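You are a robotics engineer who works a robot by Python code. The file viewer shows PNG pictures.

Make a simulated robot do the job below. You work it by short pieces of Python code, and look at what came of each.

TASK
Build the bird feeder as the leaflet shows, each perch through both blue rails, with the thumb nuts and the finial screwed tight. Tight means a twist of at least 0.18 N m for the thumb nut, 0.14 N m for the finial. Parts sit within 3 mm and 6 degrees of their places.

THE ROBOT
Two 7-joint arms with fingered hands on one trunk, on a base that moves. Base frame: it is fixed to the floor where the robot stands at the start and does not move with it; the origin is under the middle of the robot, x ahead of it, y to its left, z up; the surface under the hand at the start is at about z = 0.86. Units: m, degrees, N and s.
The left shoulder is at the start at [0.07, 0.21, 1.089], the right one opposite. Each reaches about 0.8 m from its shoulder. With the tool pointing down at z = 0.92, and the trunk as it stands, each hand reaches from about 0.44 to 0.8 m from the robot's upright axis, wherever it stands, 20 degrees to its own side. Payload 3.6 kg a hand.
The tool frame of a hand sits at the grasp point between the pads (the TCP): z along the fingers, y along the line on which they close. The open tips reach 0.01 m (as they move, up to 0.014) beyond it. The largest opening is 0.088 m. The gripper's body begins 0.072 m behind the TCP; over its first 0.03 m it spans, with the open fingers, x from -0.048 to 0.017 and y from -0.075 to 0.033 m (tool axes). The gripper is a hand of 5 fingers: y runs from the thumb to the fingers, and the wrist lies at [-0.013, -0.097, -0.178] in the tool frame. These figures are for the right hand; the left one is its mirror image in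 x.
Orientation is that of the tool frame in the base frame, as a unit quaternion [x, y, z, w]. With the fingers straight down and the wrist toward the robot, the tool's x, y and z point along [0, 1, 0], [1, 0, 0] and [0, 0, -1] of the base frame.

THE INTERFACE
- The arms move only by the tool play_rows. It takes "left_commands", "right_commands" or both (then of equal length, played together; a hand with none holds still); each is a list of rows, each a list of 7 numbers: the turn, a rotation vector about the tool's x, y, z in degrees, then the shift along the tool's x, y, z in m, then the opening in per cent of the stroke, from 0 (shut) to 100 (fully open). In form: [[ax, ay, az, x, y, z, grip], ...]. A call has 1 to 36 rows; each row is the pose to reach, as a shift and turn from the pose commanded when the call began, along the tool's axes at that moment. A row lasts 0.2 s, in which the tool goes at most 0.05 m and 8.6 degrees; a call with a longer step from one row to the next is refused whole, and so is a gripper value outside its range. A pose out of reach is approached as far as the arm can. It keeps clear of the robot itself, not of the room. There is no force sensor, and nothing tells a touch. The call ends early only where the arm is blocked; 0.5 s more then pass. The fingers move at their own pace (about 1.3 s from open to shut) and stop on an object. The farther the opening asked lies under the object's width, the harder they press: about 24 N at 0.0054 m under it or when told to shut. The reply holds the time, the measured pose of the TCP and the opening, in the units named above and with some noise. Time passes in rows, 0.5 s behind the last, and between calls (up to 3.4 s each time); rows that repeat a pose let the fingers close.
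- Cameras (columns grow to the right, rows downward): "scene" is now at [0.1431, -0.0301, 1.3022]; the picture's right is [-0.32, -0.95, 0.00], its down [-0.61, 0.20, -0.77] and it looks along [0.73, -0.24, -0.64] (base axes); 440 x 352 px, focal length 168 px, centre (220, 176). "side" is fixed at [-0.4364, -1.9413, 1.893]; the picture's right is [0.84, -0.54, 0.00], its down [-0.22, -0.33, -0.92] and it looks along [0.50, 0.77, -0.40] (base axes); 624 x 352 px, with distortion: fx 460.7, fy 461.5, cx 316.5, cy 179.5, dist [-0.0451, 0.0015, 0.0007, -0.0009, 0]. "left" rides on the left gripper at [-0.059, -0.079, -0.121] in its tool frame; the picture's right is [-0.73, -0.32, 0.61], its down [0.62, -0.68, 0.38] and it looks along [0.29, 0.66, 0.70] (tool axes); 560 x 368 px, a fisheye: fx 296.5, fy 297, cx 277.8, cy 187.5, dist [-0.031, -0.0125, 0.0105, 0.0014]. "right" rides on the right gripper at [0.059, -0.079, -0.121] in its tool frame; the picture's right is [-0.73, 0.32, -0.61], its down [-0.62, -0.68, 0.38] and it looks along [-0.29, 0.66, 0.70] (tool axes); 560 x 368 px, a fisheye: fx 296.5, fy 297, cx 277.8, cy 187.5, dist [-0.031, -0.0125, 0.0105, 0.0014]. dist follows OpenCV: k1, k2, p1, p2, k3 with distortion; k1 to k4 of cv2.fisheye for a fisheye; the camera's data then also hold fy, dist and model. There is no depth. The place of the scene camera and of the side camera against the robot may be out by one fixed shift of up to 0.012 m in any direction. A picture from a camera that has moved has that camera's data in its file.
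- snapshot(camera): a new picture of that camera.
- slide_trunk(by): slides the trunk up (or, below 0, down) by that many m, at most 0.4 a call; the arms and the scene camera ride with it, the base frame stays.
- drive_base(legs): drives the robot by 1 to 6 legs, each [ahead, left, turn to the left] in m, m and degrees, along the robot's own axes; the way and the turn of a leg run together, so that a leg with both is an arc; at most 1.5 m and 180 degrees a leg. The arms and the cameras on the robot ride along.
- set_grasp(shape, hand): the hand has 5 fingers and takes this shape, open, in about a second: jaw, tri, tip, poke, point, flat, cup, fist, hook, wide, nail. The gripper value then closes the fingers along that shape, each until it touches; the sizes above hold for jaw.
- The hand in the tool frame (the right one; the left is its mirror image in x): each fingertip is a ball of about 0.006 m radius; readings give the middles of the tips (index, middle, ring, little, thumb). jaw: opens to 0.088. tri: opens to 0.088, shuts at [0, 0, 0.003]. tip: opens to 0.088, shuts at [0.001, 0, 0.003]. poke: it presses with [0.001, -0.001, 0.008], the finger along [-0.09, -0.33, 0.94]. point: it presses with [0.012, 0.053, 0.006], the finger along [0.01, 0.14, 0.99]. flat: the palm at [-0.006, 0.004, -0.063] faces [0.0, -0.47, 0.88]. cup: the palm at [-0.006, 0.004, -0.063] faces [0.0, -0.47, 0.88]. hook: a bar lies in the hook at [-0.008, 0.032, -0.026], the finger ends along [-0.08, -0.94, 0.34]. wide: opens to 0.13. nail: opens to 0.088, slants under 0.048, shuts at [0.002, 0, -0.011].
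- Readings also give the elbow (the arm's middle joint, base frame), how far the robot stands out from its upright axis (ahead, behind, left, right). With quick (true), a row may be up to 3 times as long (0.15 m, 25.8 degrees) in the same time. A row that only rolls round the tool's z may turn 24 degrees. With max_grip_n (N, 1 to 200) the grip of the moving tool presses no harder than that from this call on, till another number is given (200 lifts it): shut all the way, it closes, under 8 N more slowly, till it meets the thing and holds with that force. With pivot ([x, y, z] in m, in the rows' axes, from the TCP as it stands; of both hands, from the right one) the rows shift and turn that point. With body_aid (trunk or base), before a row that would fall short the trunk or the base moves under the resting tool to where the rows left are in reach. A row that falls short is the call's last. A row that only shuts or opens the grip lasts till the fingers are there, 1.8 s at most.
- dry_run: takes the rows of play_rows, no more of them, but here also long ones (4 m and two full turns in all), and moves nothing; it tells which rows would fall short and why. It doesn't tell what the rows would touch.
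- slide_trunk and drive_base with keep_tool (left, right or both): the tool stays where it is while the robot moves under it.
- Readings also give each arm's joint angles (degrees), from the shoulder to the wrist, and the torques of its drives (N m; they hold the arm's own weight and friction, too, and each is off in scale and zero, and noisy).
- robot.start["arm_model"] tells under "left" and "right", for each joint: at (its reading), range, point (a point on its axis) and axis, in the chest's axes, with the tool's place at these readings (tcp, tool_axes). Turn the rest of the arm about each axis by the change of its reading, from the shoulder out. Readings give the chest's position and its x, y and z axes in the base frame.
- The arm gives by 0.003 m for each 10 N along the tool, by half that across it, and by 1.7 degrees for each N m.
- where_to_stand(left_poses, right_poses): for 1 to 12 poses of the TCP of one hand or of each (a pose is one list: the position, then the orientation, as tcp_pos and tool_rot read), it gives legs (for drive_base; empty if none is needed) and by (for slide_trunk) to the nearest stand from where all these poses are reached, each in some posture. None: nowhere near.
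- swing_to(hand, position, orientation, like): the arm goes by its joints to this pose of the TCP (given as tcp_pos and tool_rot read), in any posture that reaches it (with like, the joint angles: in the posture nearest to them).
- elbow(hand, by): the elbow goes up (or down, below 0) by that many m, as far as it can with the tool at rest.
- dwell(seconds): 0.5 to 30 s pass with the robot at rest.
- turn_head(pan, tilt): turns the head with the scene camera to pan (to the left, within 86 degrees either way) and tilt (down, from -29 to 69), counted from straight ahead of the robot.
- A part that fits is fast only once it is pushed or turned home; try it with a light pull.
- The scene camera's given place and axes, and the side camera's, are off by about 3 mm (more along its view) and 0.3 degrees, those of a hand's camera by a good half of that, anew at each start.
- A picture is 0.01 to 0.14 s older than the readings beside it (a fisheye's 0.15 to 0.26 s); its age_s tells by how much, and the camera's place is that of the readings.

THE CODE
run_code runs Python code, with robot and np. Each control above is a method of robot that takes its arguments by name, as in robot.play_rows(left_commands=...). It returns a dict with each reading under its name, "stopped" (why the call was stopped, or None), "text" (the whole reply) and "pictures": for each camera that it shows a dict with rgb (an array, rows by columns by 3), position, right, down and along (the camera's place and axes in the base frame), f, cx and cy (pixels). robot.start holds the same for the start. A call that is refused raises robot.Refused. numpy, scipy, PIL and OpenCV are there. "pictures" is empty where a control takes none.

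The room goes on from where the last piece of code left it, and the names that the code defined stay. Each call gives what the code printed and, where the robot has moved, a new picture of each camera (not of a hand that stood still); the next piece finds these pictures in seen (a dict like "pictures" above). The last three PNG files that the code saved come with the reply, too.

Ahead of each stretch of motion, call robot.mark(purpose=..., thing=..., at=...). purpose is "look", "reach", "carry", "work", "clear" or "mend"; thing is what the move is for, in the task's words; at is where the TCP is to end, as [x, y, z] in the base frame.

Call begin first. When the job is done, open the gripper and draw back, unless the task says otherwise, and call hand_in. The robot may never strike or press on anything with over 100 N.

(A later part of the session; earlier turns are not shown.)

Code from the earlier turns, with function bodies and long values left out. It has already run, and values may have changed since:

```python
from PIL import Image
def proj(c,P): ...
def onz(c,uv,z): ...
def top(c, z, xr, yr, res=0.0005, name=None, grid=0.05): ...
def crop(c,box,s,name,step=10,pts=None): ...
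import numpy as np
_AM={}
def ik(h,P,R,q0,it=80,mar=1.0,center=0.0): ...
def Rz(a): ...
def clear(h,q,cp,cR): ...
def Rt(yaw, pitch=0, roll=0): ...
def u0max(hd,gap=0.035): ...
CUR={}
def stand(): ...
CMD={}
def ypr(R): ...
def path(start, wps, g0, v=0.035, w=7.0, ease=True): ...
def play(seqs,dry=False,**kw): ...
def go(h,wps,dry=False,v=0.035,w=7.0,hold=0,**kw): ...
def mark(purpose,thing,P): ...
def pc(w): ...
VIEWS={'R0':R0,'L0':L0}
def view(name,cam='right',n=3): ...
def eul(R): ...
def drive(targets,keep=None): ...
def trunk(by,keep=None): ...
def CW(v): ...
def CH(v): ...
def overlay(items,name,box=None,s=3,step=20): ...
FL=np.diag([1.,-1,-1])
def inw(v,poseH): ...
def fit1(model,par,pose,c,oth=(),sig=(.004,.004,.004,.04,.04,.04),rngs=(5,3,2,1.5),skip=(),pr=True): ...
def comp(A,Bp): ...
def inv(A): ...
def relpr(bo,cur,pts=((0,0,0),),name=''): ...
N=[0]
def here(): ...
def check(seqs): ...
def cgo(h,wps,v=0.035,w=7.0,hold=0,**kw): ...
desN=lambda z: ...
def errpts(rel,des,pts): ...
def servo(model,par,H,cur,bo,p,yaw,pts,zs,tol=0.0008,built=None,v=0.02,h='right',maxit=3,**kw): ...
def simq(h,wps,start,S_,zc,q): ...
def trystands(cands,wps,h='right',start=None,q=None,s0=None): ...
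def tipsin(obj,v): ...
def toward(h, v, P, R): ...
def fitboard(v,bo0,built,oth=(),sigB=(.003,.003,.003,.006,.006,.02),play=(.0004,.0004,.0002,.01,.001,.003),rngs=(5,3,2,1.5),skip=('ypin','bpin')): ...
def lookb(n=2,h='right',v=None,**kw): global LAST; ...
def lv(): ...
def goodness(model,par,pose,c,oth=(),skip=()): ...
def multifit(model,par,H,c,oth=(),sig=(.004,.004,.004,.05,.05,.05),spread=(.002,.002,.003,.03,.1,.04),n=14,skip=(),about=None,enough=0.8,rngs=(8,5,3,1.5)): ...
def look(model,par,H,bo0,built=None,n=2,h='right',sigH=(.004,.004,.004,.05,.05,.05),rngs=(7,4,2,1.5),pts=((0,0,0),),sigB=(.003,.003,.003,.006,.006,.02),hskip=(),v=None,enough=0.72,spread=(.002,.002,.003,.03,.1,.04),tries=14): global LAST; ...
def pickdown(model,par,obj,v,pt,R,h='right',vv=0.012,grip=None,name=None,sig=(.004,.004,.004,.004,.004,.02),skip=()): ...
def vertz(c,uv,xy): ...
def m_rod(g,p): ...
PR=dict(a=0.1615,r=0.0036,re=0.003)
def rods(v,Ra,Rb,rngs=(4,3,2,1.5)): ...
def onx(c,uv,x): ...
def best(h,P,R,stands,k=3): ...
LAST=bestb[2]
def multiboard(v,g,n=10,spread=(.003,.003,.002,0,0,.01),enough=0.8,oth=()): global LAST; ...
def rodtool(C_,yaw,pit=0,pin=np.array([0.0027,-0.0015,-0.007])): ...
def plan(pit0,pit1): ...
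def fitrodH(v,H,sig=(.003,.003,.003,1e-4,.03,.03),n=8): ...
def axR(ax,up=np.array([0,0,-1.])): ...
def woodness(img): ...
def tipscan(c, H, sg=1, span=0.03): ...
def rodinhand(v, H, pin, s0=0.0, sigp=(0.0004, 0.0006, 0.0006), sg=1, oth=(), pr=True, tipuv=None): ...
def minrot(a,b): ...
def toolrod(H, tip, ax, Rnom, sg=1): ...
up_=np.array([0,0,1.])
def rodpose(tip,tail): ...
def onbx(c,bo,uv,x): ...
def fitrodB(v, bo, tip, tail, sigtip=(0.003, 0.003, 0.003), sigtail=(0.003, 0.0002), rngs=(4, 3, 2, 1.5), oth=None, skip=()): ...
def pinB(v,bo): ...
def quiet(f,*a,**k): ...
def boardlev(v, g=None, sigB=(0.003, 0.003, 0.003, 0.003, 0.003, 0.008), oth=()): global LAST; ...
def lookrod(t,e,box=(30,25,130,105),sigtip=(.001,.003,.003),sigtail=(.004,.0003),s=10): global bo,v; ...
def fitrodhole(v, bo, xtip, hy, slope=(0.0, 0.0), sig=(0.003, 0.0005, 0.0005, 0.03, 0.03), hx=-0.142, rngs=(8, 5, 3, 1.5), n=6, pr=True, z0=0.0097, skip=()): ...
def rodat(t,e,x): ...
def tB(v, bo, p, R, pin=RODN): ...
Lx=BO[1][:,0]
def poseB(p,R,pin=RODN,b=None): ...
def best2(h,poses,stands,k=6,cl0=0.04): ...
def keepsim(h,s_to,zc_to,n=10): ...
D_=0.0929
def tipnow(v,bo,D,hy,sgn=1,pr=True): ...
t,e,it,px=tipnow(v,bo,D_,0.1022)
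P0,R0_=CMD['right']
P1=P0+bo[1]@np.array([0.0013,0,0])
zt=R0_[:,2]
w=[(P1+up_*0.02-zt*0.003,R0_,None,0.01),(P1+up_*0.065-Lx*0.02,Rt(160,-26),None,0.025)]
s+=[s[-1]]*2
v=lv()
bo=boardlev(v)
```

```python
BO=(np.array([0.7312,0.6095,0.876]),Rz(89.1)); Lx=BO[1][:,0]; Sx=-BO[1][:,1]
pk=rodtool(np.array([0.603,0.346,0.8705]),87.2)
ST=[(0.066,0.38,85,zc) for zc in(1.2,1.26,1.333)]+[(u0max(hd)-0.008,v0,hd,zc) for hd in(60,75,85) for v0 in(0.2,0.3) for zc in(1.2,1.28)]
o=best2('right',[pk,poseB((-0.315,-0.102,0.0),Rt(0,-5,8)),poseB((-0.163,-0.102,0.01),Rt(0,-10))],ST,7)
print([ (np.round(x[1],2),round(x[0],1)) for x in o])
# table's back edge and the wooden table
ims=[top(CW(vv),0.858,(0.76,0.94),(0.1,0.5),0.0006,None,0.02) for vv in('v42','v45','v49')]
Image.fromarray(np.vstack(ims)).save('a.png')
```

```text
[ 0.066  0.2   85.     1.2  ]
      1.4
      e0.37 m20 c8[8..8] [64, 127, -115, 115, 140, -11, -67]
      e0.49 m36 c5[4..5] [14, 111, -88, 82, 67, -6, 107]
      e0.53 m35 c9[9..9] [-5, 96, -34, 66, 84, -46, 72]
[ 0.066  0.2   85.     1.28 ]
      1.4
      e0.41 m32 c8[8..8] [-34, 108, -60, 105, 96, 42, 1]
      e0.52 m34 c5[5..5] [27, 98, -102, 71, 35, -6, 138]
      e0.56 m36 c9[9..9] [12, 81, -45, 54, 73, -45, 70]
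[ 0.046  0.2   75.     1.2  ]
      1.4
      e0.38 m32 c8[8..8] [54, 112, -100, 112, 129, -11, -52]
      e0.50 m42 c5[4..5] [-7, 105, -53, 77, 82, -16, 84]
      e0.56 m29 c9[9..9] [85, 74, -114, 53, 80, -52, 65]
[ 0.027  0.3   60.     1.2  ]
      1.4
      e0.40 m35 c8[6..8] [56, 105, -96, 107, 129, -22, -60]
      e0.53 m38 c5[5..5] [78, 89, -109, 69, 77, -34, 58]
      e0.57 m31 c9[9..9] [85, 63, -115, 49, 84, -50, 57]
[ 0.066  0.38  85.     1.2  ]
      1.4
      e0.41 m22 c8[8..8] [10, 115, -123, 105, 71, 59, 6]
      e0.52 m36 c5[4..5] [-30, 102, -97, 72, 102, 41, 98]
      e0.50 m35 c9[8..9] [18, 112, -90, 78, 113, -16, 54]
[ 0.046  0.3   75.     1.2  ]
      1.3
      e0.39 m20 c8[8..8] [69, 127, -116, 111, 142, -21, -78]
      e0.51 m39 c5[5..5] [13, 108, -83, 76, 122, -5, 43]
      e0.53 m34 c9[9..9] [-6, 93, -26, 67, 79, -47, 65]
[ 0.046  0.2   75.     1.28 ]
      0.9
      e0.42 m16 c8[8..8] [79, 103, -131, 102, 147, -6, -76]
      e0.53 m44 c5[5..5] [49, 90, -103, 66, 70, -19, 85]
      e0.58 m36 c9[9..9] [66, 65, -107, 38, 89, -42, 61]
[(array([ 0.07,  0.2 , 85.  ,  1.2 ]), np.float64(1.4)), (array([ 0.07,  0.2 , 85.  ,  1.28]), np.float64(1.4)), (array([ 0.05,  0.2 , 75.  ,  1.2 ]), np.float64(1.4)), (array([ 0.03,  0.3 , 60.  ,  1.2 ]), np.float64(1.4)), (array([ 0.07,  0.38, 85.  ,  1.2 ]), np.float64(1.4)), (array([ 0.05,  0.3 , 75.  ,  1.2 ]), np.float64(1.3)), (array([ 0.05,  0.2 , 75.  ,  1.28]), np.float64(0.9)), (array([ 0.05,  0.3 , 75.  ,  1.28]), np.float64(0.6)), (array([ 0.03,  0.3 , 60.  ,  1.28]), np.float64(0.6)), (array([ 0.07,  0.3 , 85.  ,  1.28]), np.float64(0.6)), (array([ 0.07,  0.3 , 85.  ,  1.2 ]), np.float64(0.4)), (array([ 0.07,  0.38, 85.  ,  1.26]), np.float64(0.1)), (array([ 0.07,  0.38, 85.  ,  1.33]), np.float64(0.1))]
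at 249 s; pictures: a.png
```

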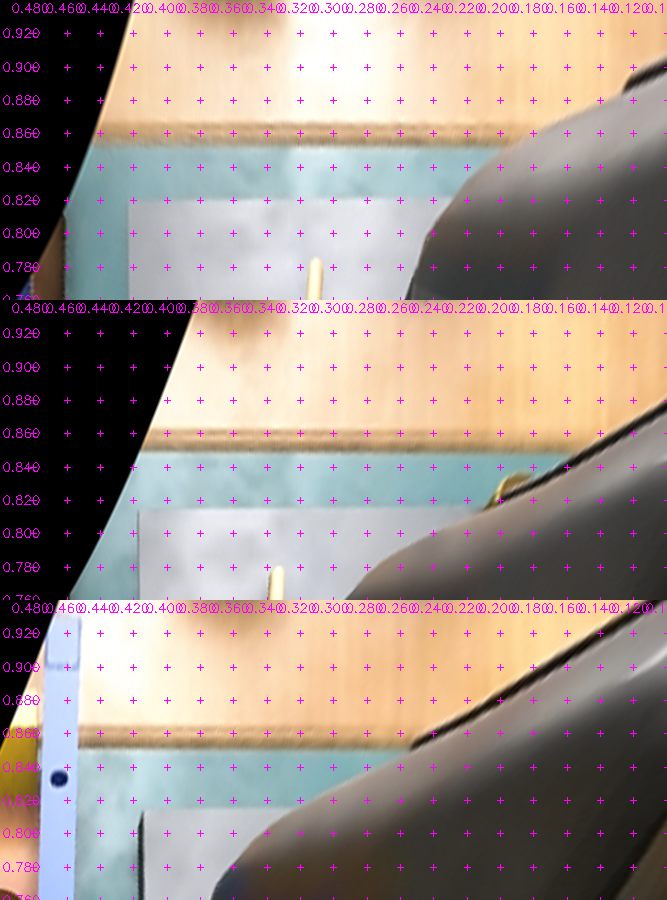

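```python
hv=(pk[0]+[0,0,0.05],pk[1])
w=[(np.array([0.625,0.50,0.95]),Rt(120,-14),None),(hv[0],hv[1],None)]
zc=CUR['chest position'][2]; q0=np.array(CUR['right_joint angles'])
r=simq('right',w,CMD['right'],stand(),zc,q0); print(r)
A1=poseB((-0.315,-0.102,0.0),Rt(0,-5,8)); A2=poseB((-0.163,-0.102,0.01),Rt(0,-10))
w2=[(pk[0],pk[1],None),(pk[0]+[0,0,0.06],pk[1],None),(np.array([0.73,0.35,0.925]),Rt(45),None),(A1[0],A1[1],None),(A2[0],A2[1],None)]
for z_ in(1.2,1.23):
    print(z_,[ (x[0].round(0).tolist(),x[1:]) for x in [simq('right',w2[:k],hv,stand(),z_,r[0]) for k in(1,4,5)]])
assert r[2]>0.03
mark('reach','perch',pk[0])
cgo('right',w,hold=0)
```

```text
(array([  84.96323965,  142.52047877, -142.01121694,   95.10091216,  161.86417935,  -29.54973201, -114.92415742]), 2, 0.08, 'leaf', 0.0002)
1.2 [([70.0, 146.0, -129.0, 105.0, 163.0, -32.0, -109.0], (1, 0.081, 'table', 0.0186)), ([62.0, 124.0, -130.0, 72.0, 163.0, -10.0, -14.0], (1, 0.054, 'panes', 0.036)), ([-9.0, 113.0, -77.0, 78.0, 162.0, -8.0, 17.0], (1, 0.054, 'panes', 0.036))]
1.23 [([75.0, 145.0, -134.0, 102.0, 162.0, -31.0, -111.0], (1, 0.082, 'table', 0.0056)), ([71.0, 122.0, -137.0, 69.0, 163.0, -9.0, -16.0], (1, 0.054, 'panes', 0.0209)), ([-13.0, 109.0, -74.0, 75.0, 161.0, -6.0, 18.0], (1, 0.054, 'panes', 0.0209))]
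right P [0.6015 0.3467 0.9144] ypr [87.51  0.15 -0.06] err mm [-4.3 -0.7  0.9] open 0.019 
   q [89.0, 146.5, -140.1, 94.3, 150.8, -32.3, -107.7] tq [-7.43, -0.72, 3.47, 0.06, 0.21, -0.04, 0.18] elbow [0.442 0.172 1.315] clear {'panes': 0.112}
   stand [ 0.067  0.379 84.9  ] chest z 1.3363 t 253.1
at 253 s; pictures: scene, right, side
```

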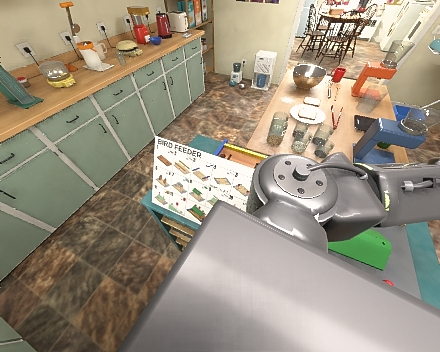

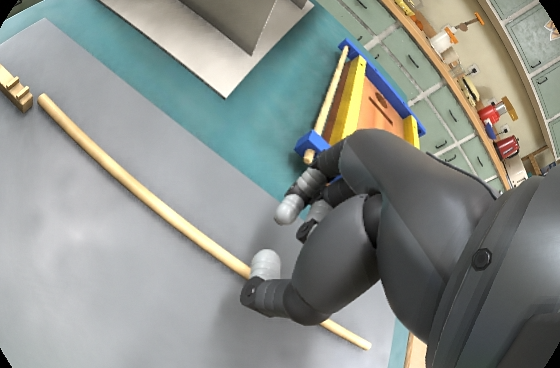

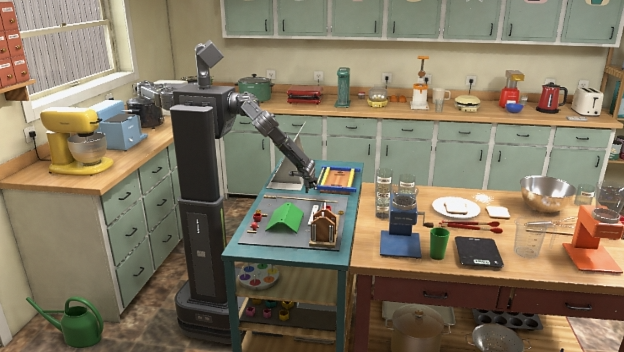

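```python
def keepq(h,s_to,zc_to,q=None,n=8,pose=None,s0=None,z0=None):
    s0=stand() if s0 is None else np.array(s0); z0=CUR['chest position'][2] if z0 is None else z0; q=np.array(CUR[h+'_joint angles']) if q is None else q; P,R=CMD[h] if pose is None else pose; rng=_AM[h]['rng']; out=[]
    for s_,z_ in [(s0+(np.array(s_to)-s0)*t,z0) for t in np.linspace(0,1,n)[1:]]+[(np.array(s_to),z0+(zc_to-z0)*t) for t in np.linspace(0,1,5)[1:]]:
        cp=np.array([s_[0],s_[1],z_]); cR=Rz(s_[2]); q,ep,er=ik(h,cR.T@(P-cp),cR.T@R,q,it=30); out.append((min(clear(h,q,cp,cR).values()),np.minimum(q-rng[:,0],rng[:,1]-q).min(),ep))
    out=np.array(out); return q,out[:,0].min().round(3),out[-1,1].round(0),out[:,2].max().round(4)
for S_ in[(0.066,0.2,85),(0.046,0.2,75),(0.046,0.25,75),(0.029,0.269,68.5),(0.027,0.3,60),(0.03,0.36,62)]:
    for z_ in(1.2,1.24):
        r=keepq('right',S_,z_); print(S_,z_,r[0].round(0).tolist(),r[1:],[ (x[0].round(0).astype(int).tolist(),x[1:]) for x in [simq('right',w2[:k],CMD['right'],S_,z_,r[0]) for k in(4,5)]])
N[0]+=1; v=lv(); view(v,'right',3); bo=boardlev(v); crop(VIEWS[v],(285,120,335,175),16,'a.png',10)
```

```text
(0.066, 0.2, 85) 1.2 [51.0, 132.0, -103.0, 120.0, 157.0, -12.0, -78.0] (np.float64(0.112), np.float64(7.0), np.float64(0.0001)) [([-2, 112, -80, 82, 163, 2, 18], (1, 0.054, 'panes', 0.0001)), ([-56, 123, -35, 66, 163, -18, 39], (1, 0.054, 'panes', 0.0002))]
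(0.066, 0.2, 85) 1.24 [58.0, 127.0, -111.0, 117.0, 156.0, -10.0, -81.0] (np.float64(0.112), np.float64(8.0), np.float64(0.0)) [([-5, 105, -78, 77, 163, 4, 17], (1, 0.054, 'panes', 0.0001)), ([-65, 118, -23, 61, 148, -18, 50], (1, 0.054, 'panes', 0.0001))]
(0.046, 0.2, 75) 1.2 [39.0, 119.0, -84.0, 116.0, 145.0, -13.0, -62.0] (np.float64(0.112), np.float64(19.0), np.float64(0.0001)) [([-39, 116, -43, 77, 163, -1, 23], (1, 0.054, 'panes', 0.0001)), ([-65, 122, -3, 57, 123, -31, 62], (1, 0.054, 'panes', 0.0092))]
(0.046, 0.2, 75) 1.24 [43.0, 113.0, -92.0, 113.0, 145.0, -9.0, -65.0] (np.float64(0.112), np.float64(19.0), np.float64(0.0)) [([-52, 112, -32, 72, 163, 1, 23], (1, 0.054, 'panes', 0.0002)), ([-65, 113, 11, 62, 94, -34, 78], (1, 0.054, 'panes', 0.0437))]
(0.046, 0.25, 75) 1.2 [50.0, 125.0, -96.0, 117.0, 148.0, -18.0, -71.0] (np.float64(0.112), np.float64(16.0), np.float64(0.0001)) [([-21, 111, -57, 77, 163, -1, 14], (1, 0.054, 'panes', 0.0001)), ([-64, 129, -25, 62, 163, -20, 36], (1, 0.054, 'panes', 0.0002))]
(0.046, 0.25, 75) 1.24 [56.0, 120.0, -105.0, 113.0, 148.0, -14.0, -75.0] (np.float64(0.112), np.float64(16.0), np.float64(0.0)) [([-32, 106, -47, 73, 163, 1, 14], (1, 0.054, 'panes', 0.0002)), ([-65, 111, 4, 60, 102, -29, 71], (1, 0.054, 'panes', 0.0233))]
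(0.029, 0.269, 68.5) 1.2 [55.0, 118.0, -93.0, 113.0, 133.0, -24.0, -59.0] (np.float64(0.112), np.float64(29.0), np.float64(0.0001)) [([-39, 113, -37, 71, 158, -5, 18], (6, 0.054, 'panes', 0.0002)), ([-65, 134, -21, 61, 163, -20, 34], (1, 0.054, 'panes', 0.0205))]
(0.029, 0.269, 68.5) 1.24 [59.0, 113.0, -101.0, 109.0, 135.0, -19.0, -64.0] (np.float64(0.112), np.float64(29.0), np.float64(0.0)) [([-55, 109, -23, 66, 163, -3, 14], (1, 0.054, 'panes', 0.0002)), ([-65, 132, -21, 66, 163, -14, 34], (1, 0.054, 'panes', 0.0497))]
(0.027, 0.3, 60) 1.2 [75.0, 111.0, -101.0, 111.0, 114.0, -34.0, -46.0] (np.float64(0.112), np.float64(33.0), np.float64(0.0001)) [([64, 89, -94, 69, 77, -34, 58], (32, 0.054, 'panes', 0.0001)), ([72, 64, -90, 49, 71, -56, 56], (25, 0.054, 'panes', 0.0001))]
(0.027, 0.3, 60) 1.24 [76.0, 107.0, -108.0, 108.0, 117.0, -28.0, -51.0] (np.float64(0.112), np.float64(36.0), np.float64(0.0001)) [([62, 85, -100, 64, 79, -27, 59], (27, 0.054, 'panes', 0.0001)), ([70, 60, -96, 43, 77, -49, 55], (27, 0.054, 'panes', 0.0002))]
(0.03, 0.36, 62) 1.2 [64.0, 121.0, -99.0, 110.0, 134.0, -32.0, -69.0] (np.float64(0.112), np.float64(26.0), np.float64(0.0001)) [([-25, 106, -40, 69, 135, -10, 25], (25, 0.054, 'panes', 0.0002)), ([-64, 126, -9, 60, 137, -23, 43], (2, 0.054, 'panes', 0.0002))]
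(0.03, 0.36, 62) 1.24 [68.0, 117.0, -108.0, 107.0, 136.0, -28.0, -74.0] (np.float64(0.112), np.float64(28.0), np.float64(0.0)) [([-46, 102, -21, 64, 139, -8, 21], (20, 0.054, 'panes', 0.0002)), ([-65, 118, 3, 63, 103, -24, 67], (1, 0.054, 'panes', 0.042))]
   board [0.7284 0.611  0.8752] [89.24  0.14  0.15] good 0.82 n 371
at 253 s; pictures: a.png
```

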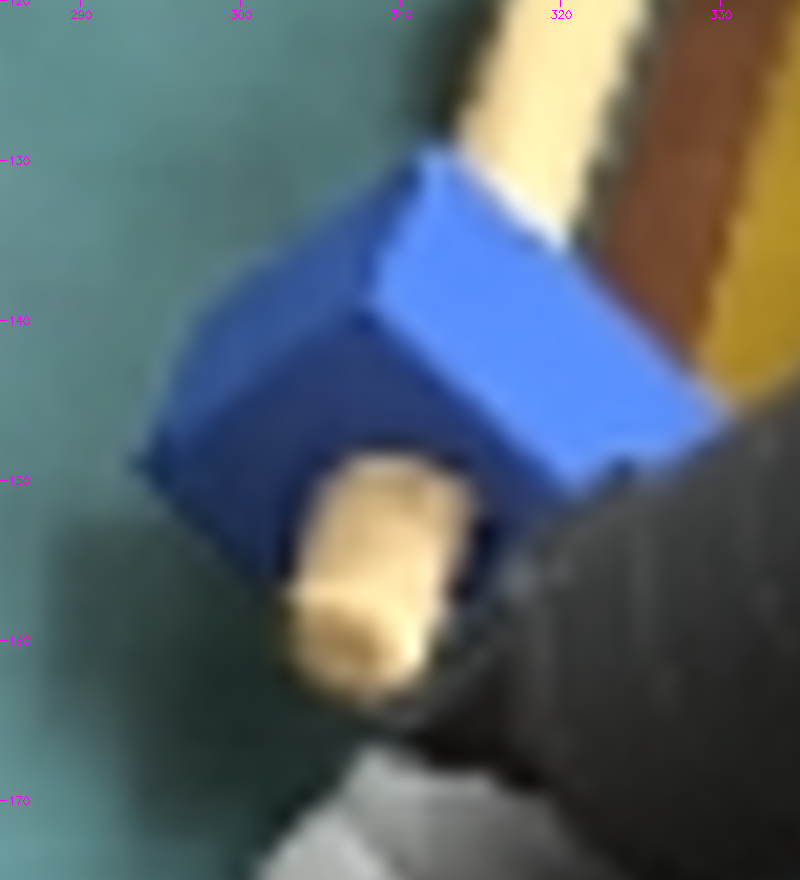

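```python
c=CW(v); print('tail',comp(inv(bo),(onz(c,np.array([306.6,160.2]),bo[0][2]+0.0095),np.eye(3)))[0]*1000)
print(proj(c,np.array([bo[0]+bo[1]@np.array([x,0.1022,0.0092]) for x in(-0.15,-0.158,-0.16,-0.162)])).round(1), proj(c,(bo[0]+bo[1]@np.array([-0.15,0.114,0.02]))[None]))
S2=(0.024,0.30,60.)
drive([S2],keep='right'); trunk(1.205-CUR['chest position'][2],keep='right')
N[0]+=1; v=lv(); view(v,'right',3); bo=boardlev(v)
R2=(np.array([0.603,0.346,bo[0][2]-0.0054]),Rz(-2.8))
o,g=multifit(m_rod,PR,R2,CW(v),sig=(.004,.004,.0003,1e-4,.003,.02),spread=(.003,.003,0,0,0,.01),enough=0.95); print(g,o[0],eul(o[1])); tipsin(o,v)
overlay([(m_rod,PR,o,CW(v),[])],'a.png',(0,20,460,368),2.4)
```

```text
tail [-157.80659981  101.88978238    8.82965005]
[[308.7 154. ]
 [306.6 159.9]
 [306.  161.5]
 [305.5 163. ]] [[307.44244814 139.00246924]]
left P [0.1341 0.8513 1.1701] ypr [45.46 14.97  0.11] err mm [0. 0. 0.] open 0.0878 
   q [92.4, 61.6, -95.5, 124.7, 43.7, -55.8, 64.0] tq [12.25, -1.16, 7.76, -0.28, -0.46, 0.36, 0.09] elbow [-0.266  0.741  1.335] clear {}
right P [0.604  0.3539 0.9147] ypr [87.87 -0.11 -0.04] err mm [0. 0. 0.] open 0.019 
   q [84.7, 96.3, -133.3, 96.6, 147.5, -15.8, -83.0] tq [3.66, 0.38, 4.32, -0.18, 0.16, 0.08, 0.13] elbow [0.498 0.098 1.31 ] clear {'panes': 0.118}
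   stand [ 0.022  0.303 60.8  ] chest z 1.3309 t 257.4
right P [0.6032 0.3534 0.9137] ypr [87.87 -0.11 -0.04] err mm [0. 0. 0.] open 0.019 
   q [71.0, 111.2, -98.6, 110.9, 117.4, -32.8, -48.8] tq [1.62, 3.37, 5.07, -0.2, 0.29, 0.37, 0.1] elbow [0.457 0.043 1.229] clear {'panes': 0.116}
   stand [ 0.022  0.303 60.8  ] chest z 1.2027 t 260.0
   board [0.7297 0.6098 0.8759] [89.24  0.07  0.18] good 0.81 n 359
0.8 [0.59783872 0.34701907 0.87053445] [-2.74383395 -0.07695303  0.00367199]
tips in part frame [[5.5, 22.3, 53.7], [14.4, 4.4, 83.2], [4.9, -8.0, 54.0]] tcp [ 7.3  7.5 42.9]
at 260 s; pictures: scene, right, left, side, a.png
```

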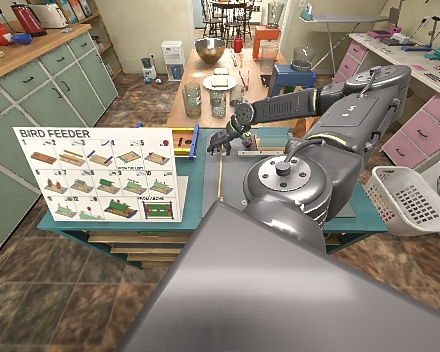

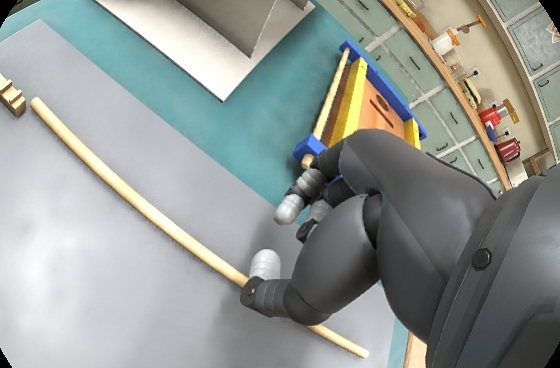

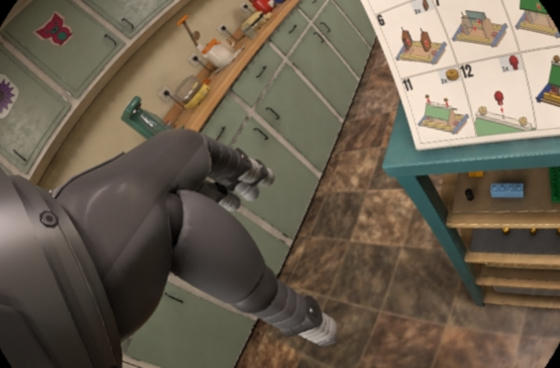

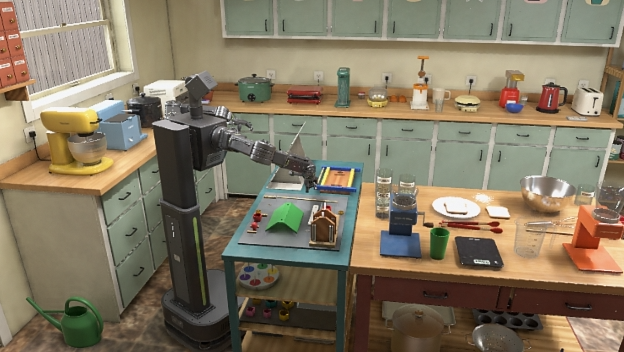

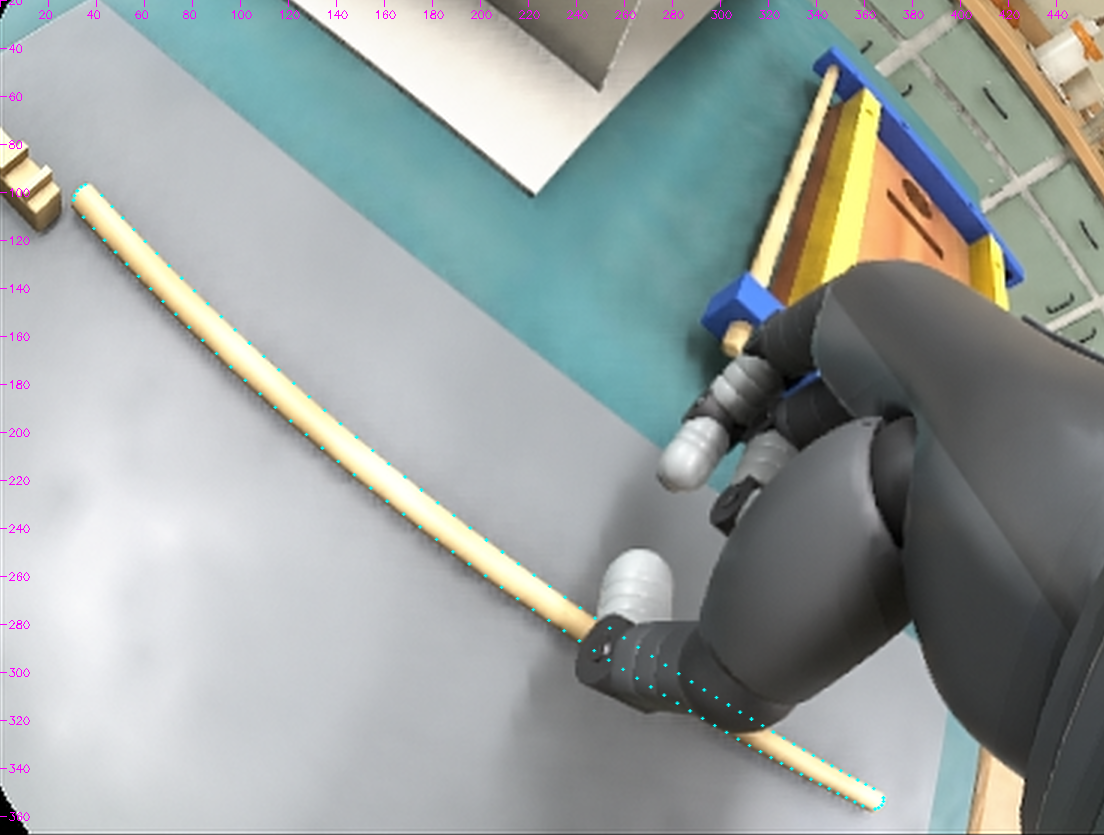

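```python
Rg=Rt(eul(o[1])[0]+90); cT=np.array([-0.0003,-0.0010,-0.0060])
tg=toward('right',v,o[0]-Rg@cT,Rg)
mark('reach','perch',tg[0])
cgo('right',[(tg[0]+up_*0.012,tg[1],pc(0.018),0.018),(tg[0],tg[1],None,0.006)],hold=4)
N[0]+=1; v=lv(); view(v,'right',3); bo=boardlev(v)
def rodtoolfit(v,cT):
    H,g=multifit(m_rod,PR,(cT,FL.copy()),CH(v),sig=(.003,.003,.003,1e-4,.01,.02),spread=(.002,.002,.002,0,.003,.01),n=12,enough=0.97)
    a_=H[1][:,0]; print(v,'rod c',(H[0]*1000).round(1),'tip',((H[0]+a_*PR['a'])*1000).round(1),'good %.2f'%g); return H
H=rodtoolfit(v,cT); print('world z',inw(v,H)[0][2]-bo[0][2])
o=fit1(m_rod,PR,(np.r_[inw(v,H)[0][:2],bo[0][2]-0.0054],o[1]),CW(v),sig=(.003,.003,.0003,1e-4,.003,.02)); rel,tp=tipsin(o,v)
overlay([(m_rod,PR,H,CH(v),[])],'a.png',(0,20,460,368),2.4)
```

```text
right P [0.5975 0.3471 0.8646] ypr [87.14  0.11  0.04] err mm [ 2.2 -0.2 -0.2] open 0.019 
   q [71.4, 107.7, -108.2, 108.4, 121.2, -24.4, -55.5] tq [1.82, 3.43, 4.66, 0.14, 0.22, 0.28, 0.16] elbow [0.469 0.056 1.217] clear {'panes': 0.089, 'table': 0.084}
   stand [ 0.022  0.303 60.8  ] chest z 1.2029 t 262.0
   board [0.7291 0.6103 0.8762] [89.3   0.03  0.04] good 0.81 n 415
v63 rod c [ 4.3  3.  -0.6] tip [164.3   2.3  -1. ] good 0.98
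world z -0.010955885208876803
   fit n/med px: [(45, 0.51)]
   sd mm [0.57 0.22 0.27] deg [0.01 0.16 0.12]
tips in part frame [[-1.9, 13.8, 4.7], [7.1, -4.1, 34.2], [-2.4, -16.5, 4.9]] tcp [-0.1 -0.9 -6.1]
at 262 s; pictures: scene, right, side, a.png
```

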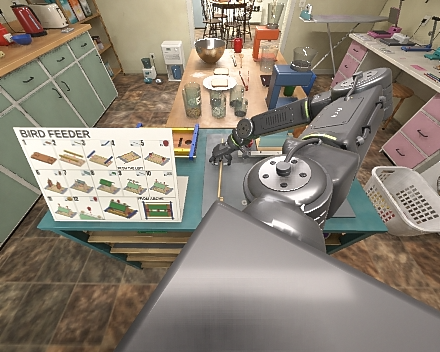

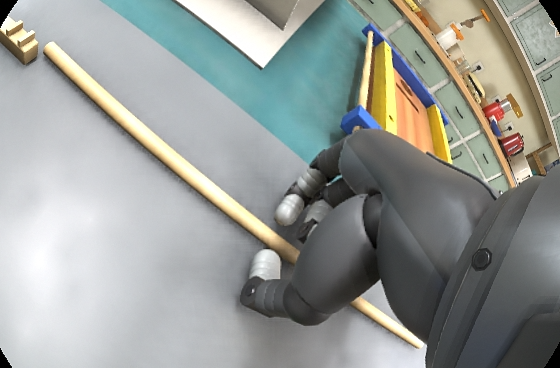

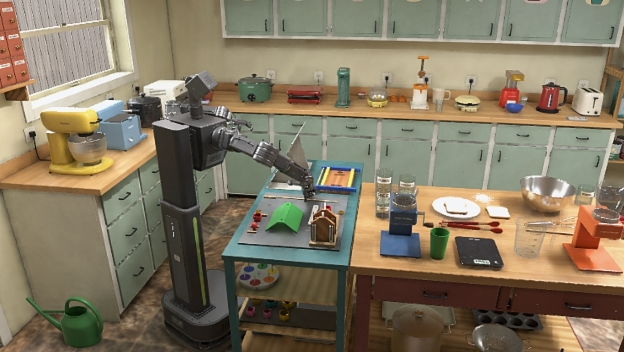

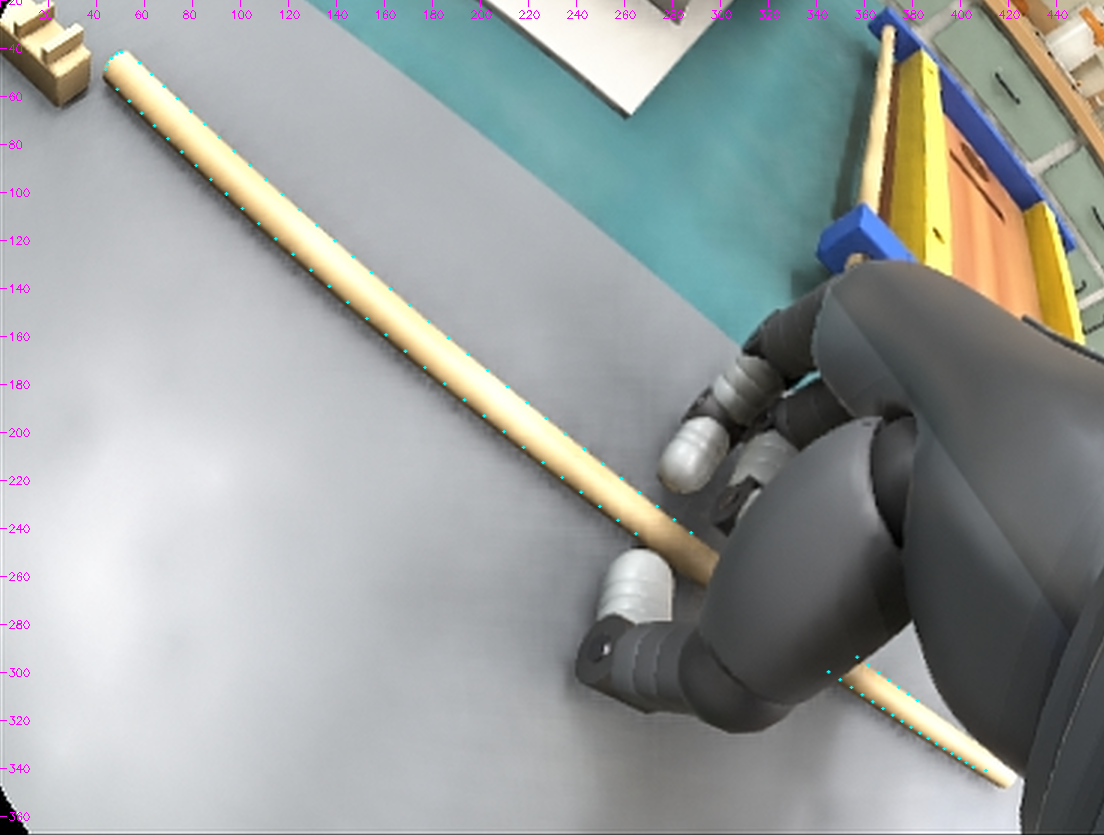

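```python
ims=[]
for vv in('v39',v):
    ims.append(np.hstack([crop(VIEWS[vv],(35,28,65,58),16,None,5),crop(VIEWS[vv],(402,328,432,358),16,None,5)]))
Image.fromarray(np.vstack(ims)).save('a.png')
def endsH(vv,z,y0=0.):
    c=CH(vv); H=(np.array([0.002,y0,z]),FL.copy()); H=quiet(fit1,m_rod,PR,H,c,sig=(.001,.003,1e-5,1e-4,1e-5,.02),skip=('end',),rngs=(6,4,2,1.5)); out=[]
    for sg in(1,-1):
        a=H[1][:,0]*sg; n=c['position']-H[0]; n-=a*(n@a); n/=np.linalg.norm(n)
        Hs=(H[0]+n*0.0032,H[1]); uv,s_=tipscan(c,Hs,sg,0.022); out.append((H[0]+a*s_,uv))
    print(vv,z,[(np.round(o_[0]*1000,1).tolist(),o_[1].round(1).tolist()) for o_ in out],'L %.1f'%(np.linalg.norm(out[0][0]-out[1][0])*1000),'centre',((out[0][0]+out[1][0])/2*1000).round(1))
for vv,y0 in(('v39',0),(v,-0.001)):
    for z in(-0.0085,-0.007,-0.0055,-0.004): endsH(vv,z,y0+(z+0.007)*0.68)
```

```text
v39 -0.0085 [([162.6, -0.5, -8.5], [44.4, 37.6]), ([-156.6, -1.2, -8.5], [421.9, 343.8])] L 319.2 centre [ 3.  -0.9 -8.5]
v39 -0.007 [([164.0, 0.4, -7.0], [44.1, 37.7]), ([-159.6, -0.2, -7.0], [421.9, 343.9])] L 323.6 centre [ 2.2  0.1 -7. ]
v39 -0.0055 [([165.4, 1.4, -5.5], [44.2, 37.7]), ([-162.4, 0.7, -5.5], [421.8, 343.9])] L 327.8 centre [ 1.5  1.1 -5.5]
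v39 -0.004 [([166.8, 2.5, -4.0], [44.2, 37.7]), ([-165.4, 1.6, -4.0], [421.8, 344.1])] L 332.2 centre [ 0.7  2.1 -4. ]
v63 -0.0085 [([157.4, -3.2, -8.5], [45.4, 44.7]), ([-159.0, -1.4, -8.5], [423.1, 344.7])] L 316.4 centre [-0.8 -2.3 -8.5]
v63 -0.007 [([159.0, -1.8, -7.0], [45.7, 44.1]), ([-161.8, -0.5, -7.0], [422.9, 344.8])] L 320.8 centre [-1.4 -1.1 -7. ]
v63 -0.0055 [([160.2, -0.8, -5.5], [45.8, 44.3]), ([-164.8, 0.5, -5.5], [422.9, 344.9])] L 325.0 centre [-2.3 -0.1 -5.5]
v63 -0.004 [([161.6, 0.3, -4.0], [45.8, 44.2]), ([-167.6, 1.4, -4.0], [422.8, 344.9])] L 329.2 centre [-3.   0.9 -4. ]
at 262 s; pictures: a.png
```

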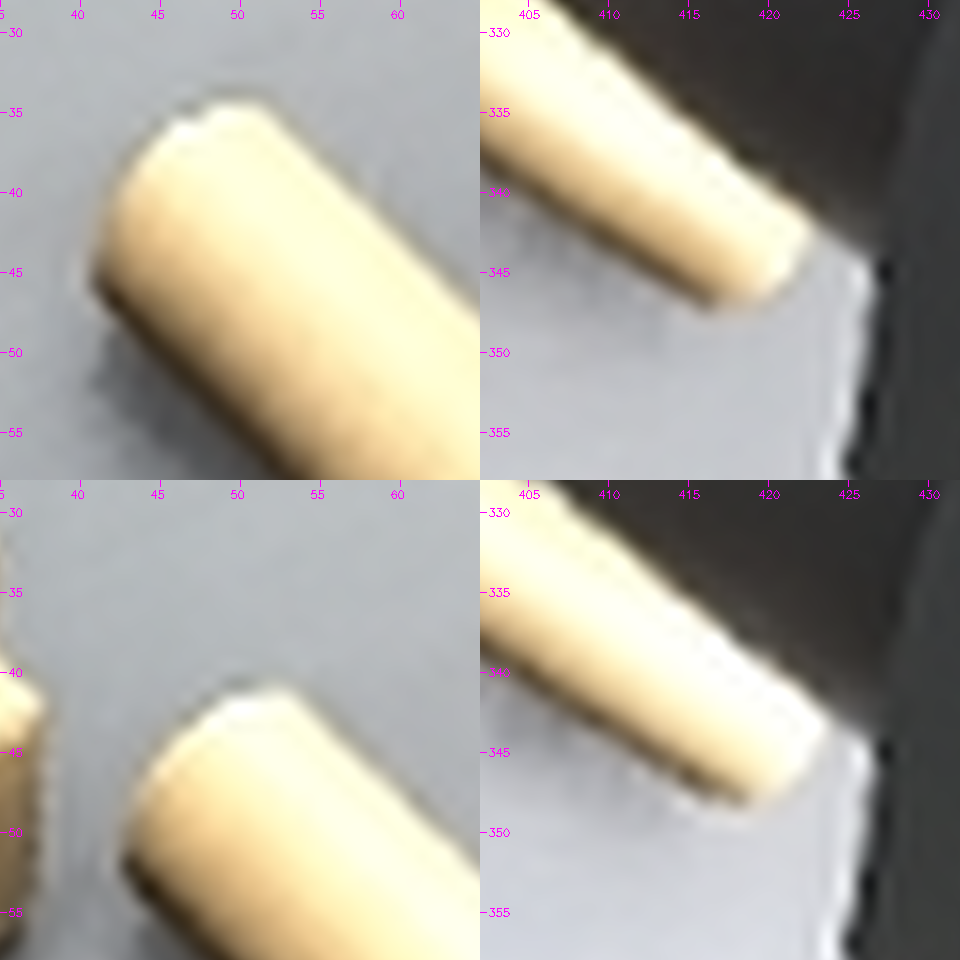

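```python
P0,R0_=CMD['right']; low=P0+np.array([0.0012,0,-0.0011])
play({'right':[(low,R0_,pc(0.018))]+[(low,R0_,0)]*7},max_grip_n=5); assert CUR['right_opening']>0.002
N[0]+=1; vg=lv(); view(vg,'right',2)
for z in(-0.0085,-0.007): endsH(vg,z,-0.001)
mark('carry','perch',A1[0])
go('right',[(low+[0,0,0.032],R0_,None,0.008)],hold=2)
N[0]+=1; v=lv(); view(v,'right',2); pin=np.array([0.0025,-0.0012,-0.0078]); H1=rodinhand(v,(pin-[0.003,0,0],FL.copy()),pin,s0=0.003)
overlay([(m_rod,PR,H1,CH(v),[])],'a.png',(0,0,460,368),2.4)
```

```text
right P [0.5983 0.3471 0.8649] ypr [87.14  0.11  0.04] err mm [ 1.7 -0.2  1.2] open 0.0029 
   q [71.5, 107.6, -108.2, 108.1, 121.4, -24.5, -55.7] tq [1.6, 3.46, 4.16, -0.06, 0.14, 0.2, 0.15] elbow [0.47  0.053 1.214] clear {'panes': 0.088, 'table': 0.084}
   stand [ 0.022  0.303 60.8  ] chest z 1.2029 t 264.6
v64 -0.0085 [([159.4, -3.7, -8.5], [42.7, 43.3]), ([-158.0, -1.4, -8.5], [422.6, 344.4])] L 317.4 centre [ 0.7 -2.6 -8.5]
v64 -0.007 [([160.8, -2.8, -7.0], [42.5, 43.3]), ([-161.0, -0.4, -7.0], [422.6, 344.5])] L 321.8 centre [-0.1 -1.6 -7. ]
right P [0.5984 0.3477 0.8944] ypr [87.25  0.    0.  ] err mm [ 1.8  0.4 -1.3] open 0.0028 
   q [70.4, 110.7, -102.3, 110.7, 118.7, -29.0, -51.4] tq [1.92, 4.48, 5.06, 0.49, 0.29, 0.29, 0.16] elbow [0.461 0.046 1.223] clear {'panes': 0.103, 'table': 0.113}
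   stand [ 0.022  0.303 60.8  ] chest z 1.2029 t 266.3
v65 pin [ 2.5 -2.  -7. ] tip [159.3  -9.1  -2.6] good 0.70 uv [35.1 55.8]
at 266 s; pictures: scene, right, side, a.png
```

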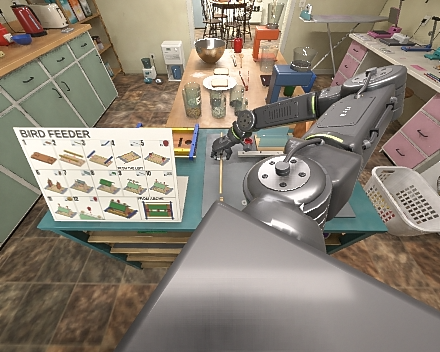

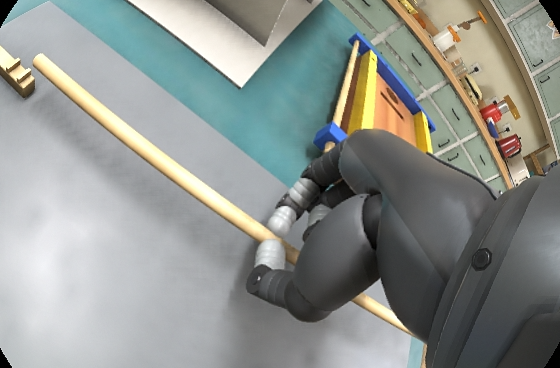

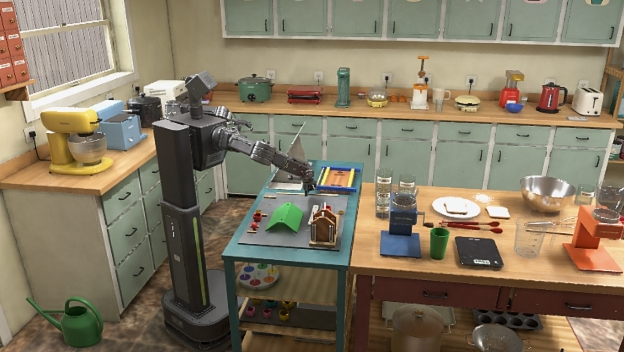

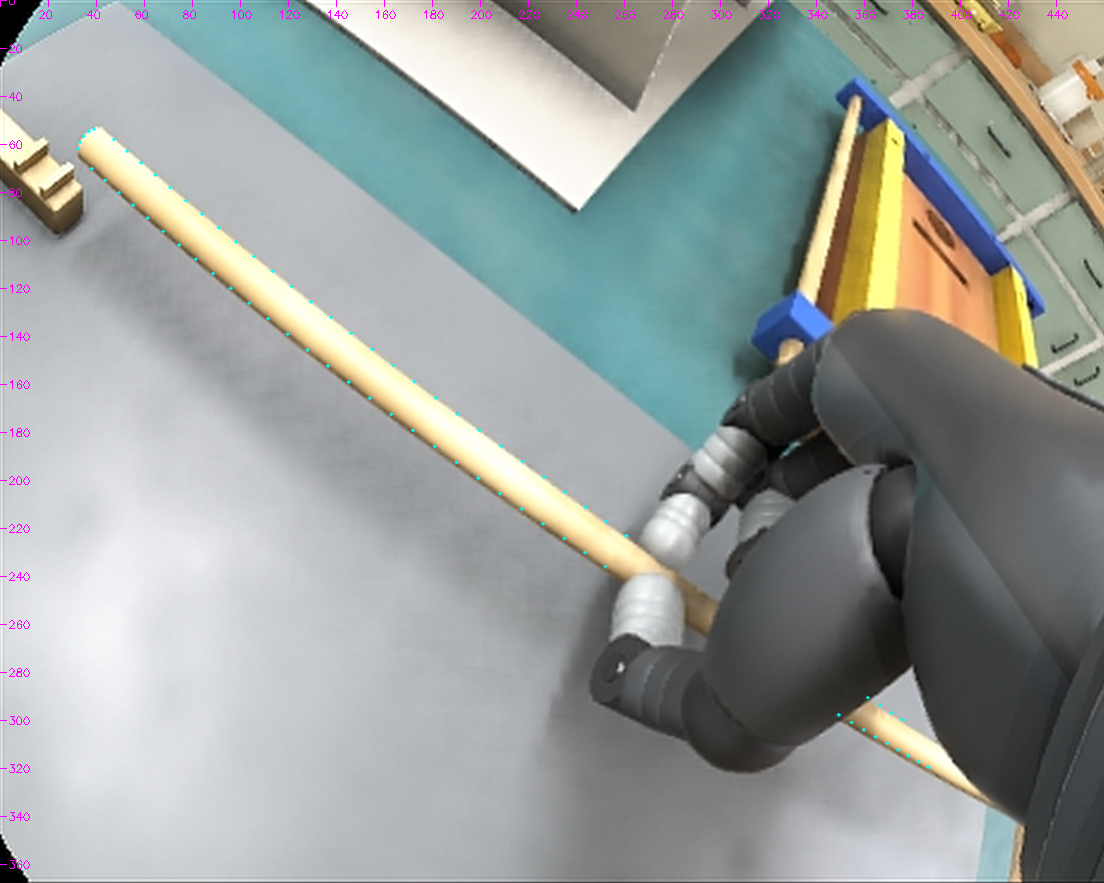

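```python
hole=BO[0]+BO[1]@np.array([-0.150,-0.1022,0.010])
axd=Lx+np.array([0,0,0.045]); axd/=np.linalg.norm(axd)
pre=toolrod(H1,hole-Lx*0.022+[0,0,0.022],axd,Rt(-0.9,0,3)); print(pre[0],ypr(pre[1]))
w=[(np.array([0.625,0.348,0.918]),Rt(81,0,1),None,0.02),(np.array([0.765,0.325,0.925]),Rt(27,0,3),None),(np.array([0.818,0.283,0.912]),Rt(2,0,4),None,0.025),(pre[0],pre[1],None,0.012)]
for P,R,g in path(CMD['right'],w,0,w=7,v=0.03)[::2]:
    print((P+R@(H1[0]+H1[1][:,0]*0.16)).round(3),(P+R@(H1[0]-H1[1][:,0]*0.16)).round(3))
r=simq('right',w,CMD['right'],stand(),CUR['chest position'][2],np.array(CUR['right_joint angles'])); print(r)
assert r[1]>10
mark('carry','perch',pre[0])
cgo('right',w,w=7,v=0.03,hold=3)
N[0]+=1; v=lv(); view(v,'right',3); H2=rodinhand(v,H1,pin,s0=0.003); print(VIEWS[v]['tips'][[0,4]])
bo=boardlev(v); cur=inw(v,H2); relpr(bo,cur,[(0.16,0,0),(0,0,0),(-0.16,0,0)])
overlay(LAST+[(m_rod,PR,H2,CH(v),[])],'a.png',(0,0,460,368),2.4)
```

```text
[0.8300735  0.27700792 0.89378568] [-3.49163485 -0.14339679  4.17974663]
[0.451 0.355 0.911] [0.771 0.337 0.917]
[0.487 0.38  0.925] [0.798 0.307 0.927]
[0.534 0.409 0.928] [0.82  0.266 0.927]
[0.59  0.435 0.931] [0.834 0.229 0.928]
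[0.652 0.455 0.934] [0.841 0.197 0.928]
[0.713 0.46  0.933] [0.84  0.166 0.924]
[0.773 0.449 0.928] [0.833 0.135 0.916]
[0.817 0.439 0.917] [0.827 0.119 0.903]
(array([ 52.76670941,  93.82436952, -82.71209942,  74.46060885,  64.30700625, -36.93701582,  68.70395151]), 35, 0.064, 'panes', 0.0001)
right P [0.8292 0.2768 0.8931] ypr [-3.61 -0.37  4.5 ] err mm [-0.9 -0.2 -0.7] open 0.0024 
   q [56.7, 94.3, -86.9, 75.4, 63.4, -36.4, 69.8] tq [4.72, 8.03, 4.73, -1.2, -0.29, 0.31, 0.17] elbow [0.508 0.111 1.205] clear {'panes': 0.062, 'table': 0.112}
   stand [ 0.022  0.303 60.8  ] chest z 1.2064 t 270.2
v66 pin [ 2.5 -1.  -8. ] tip [158.6  -7.1   7.7] good 0.61 uv [37.5 69. ]
[[ 0.0052  0.0049 -0.0102]
 [ 0.0024 -0.0106 -0.0116]]
   board [0.731  0.612  0.8741] [89.08 -0.01  0.01] good 0.85 n 26
 rel mm [[-173.59, -104.61, 23.15], [-333.54, -103.5, 26.93], [-493.49, -102.39, 30.71]] ypr [-0.4   1.35  0.03]
at 270 s; pictures: scene, right, side, a.png
```

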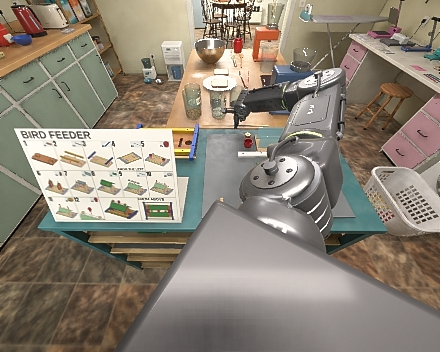

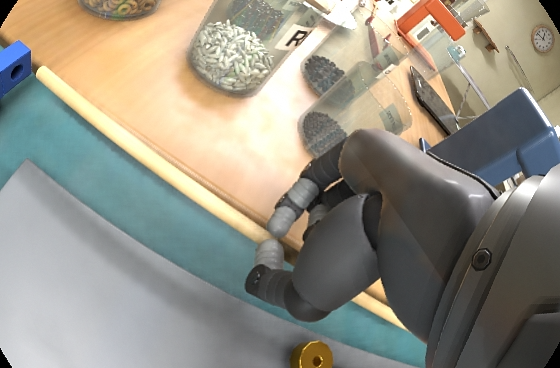

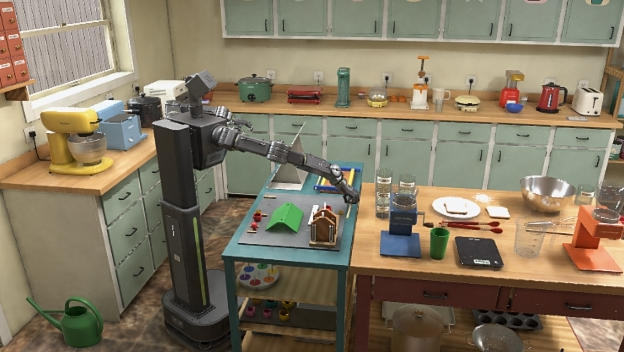

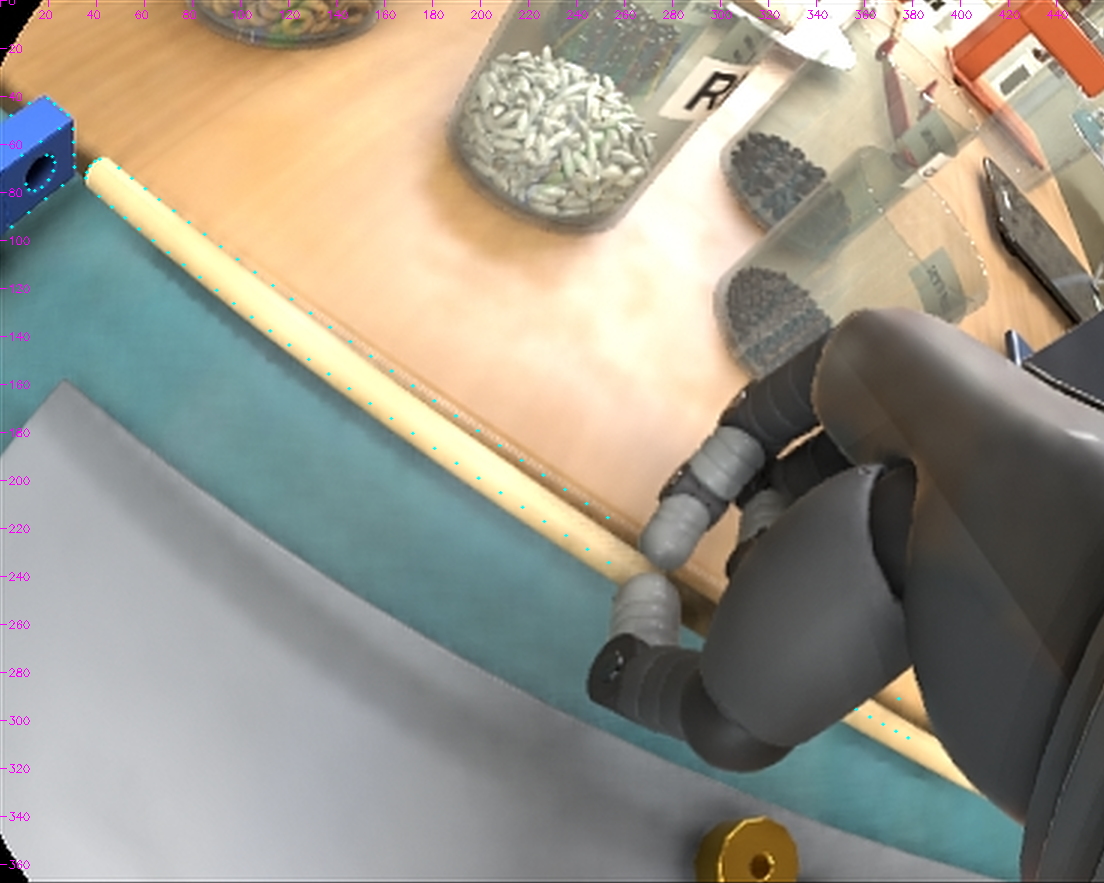

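```python
Image.fromarray(np.hstack([crop(VIEWS[vv],(225,195,305,275),6,None,10) for vv in('v64','v65','v66')])).save('a.png')
Image.fromarray(np.hstack([crop(VIEWS[vv],(225,195,305,275),6,None,10) for vv in('v41','v48','v59')])).save('c.png')
crop(VIEWS['v66'],(0,35,80,105),12,'b.png',10)
```

```text
at 270 s; pictures: a.png, c.png, b.png
```

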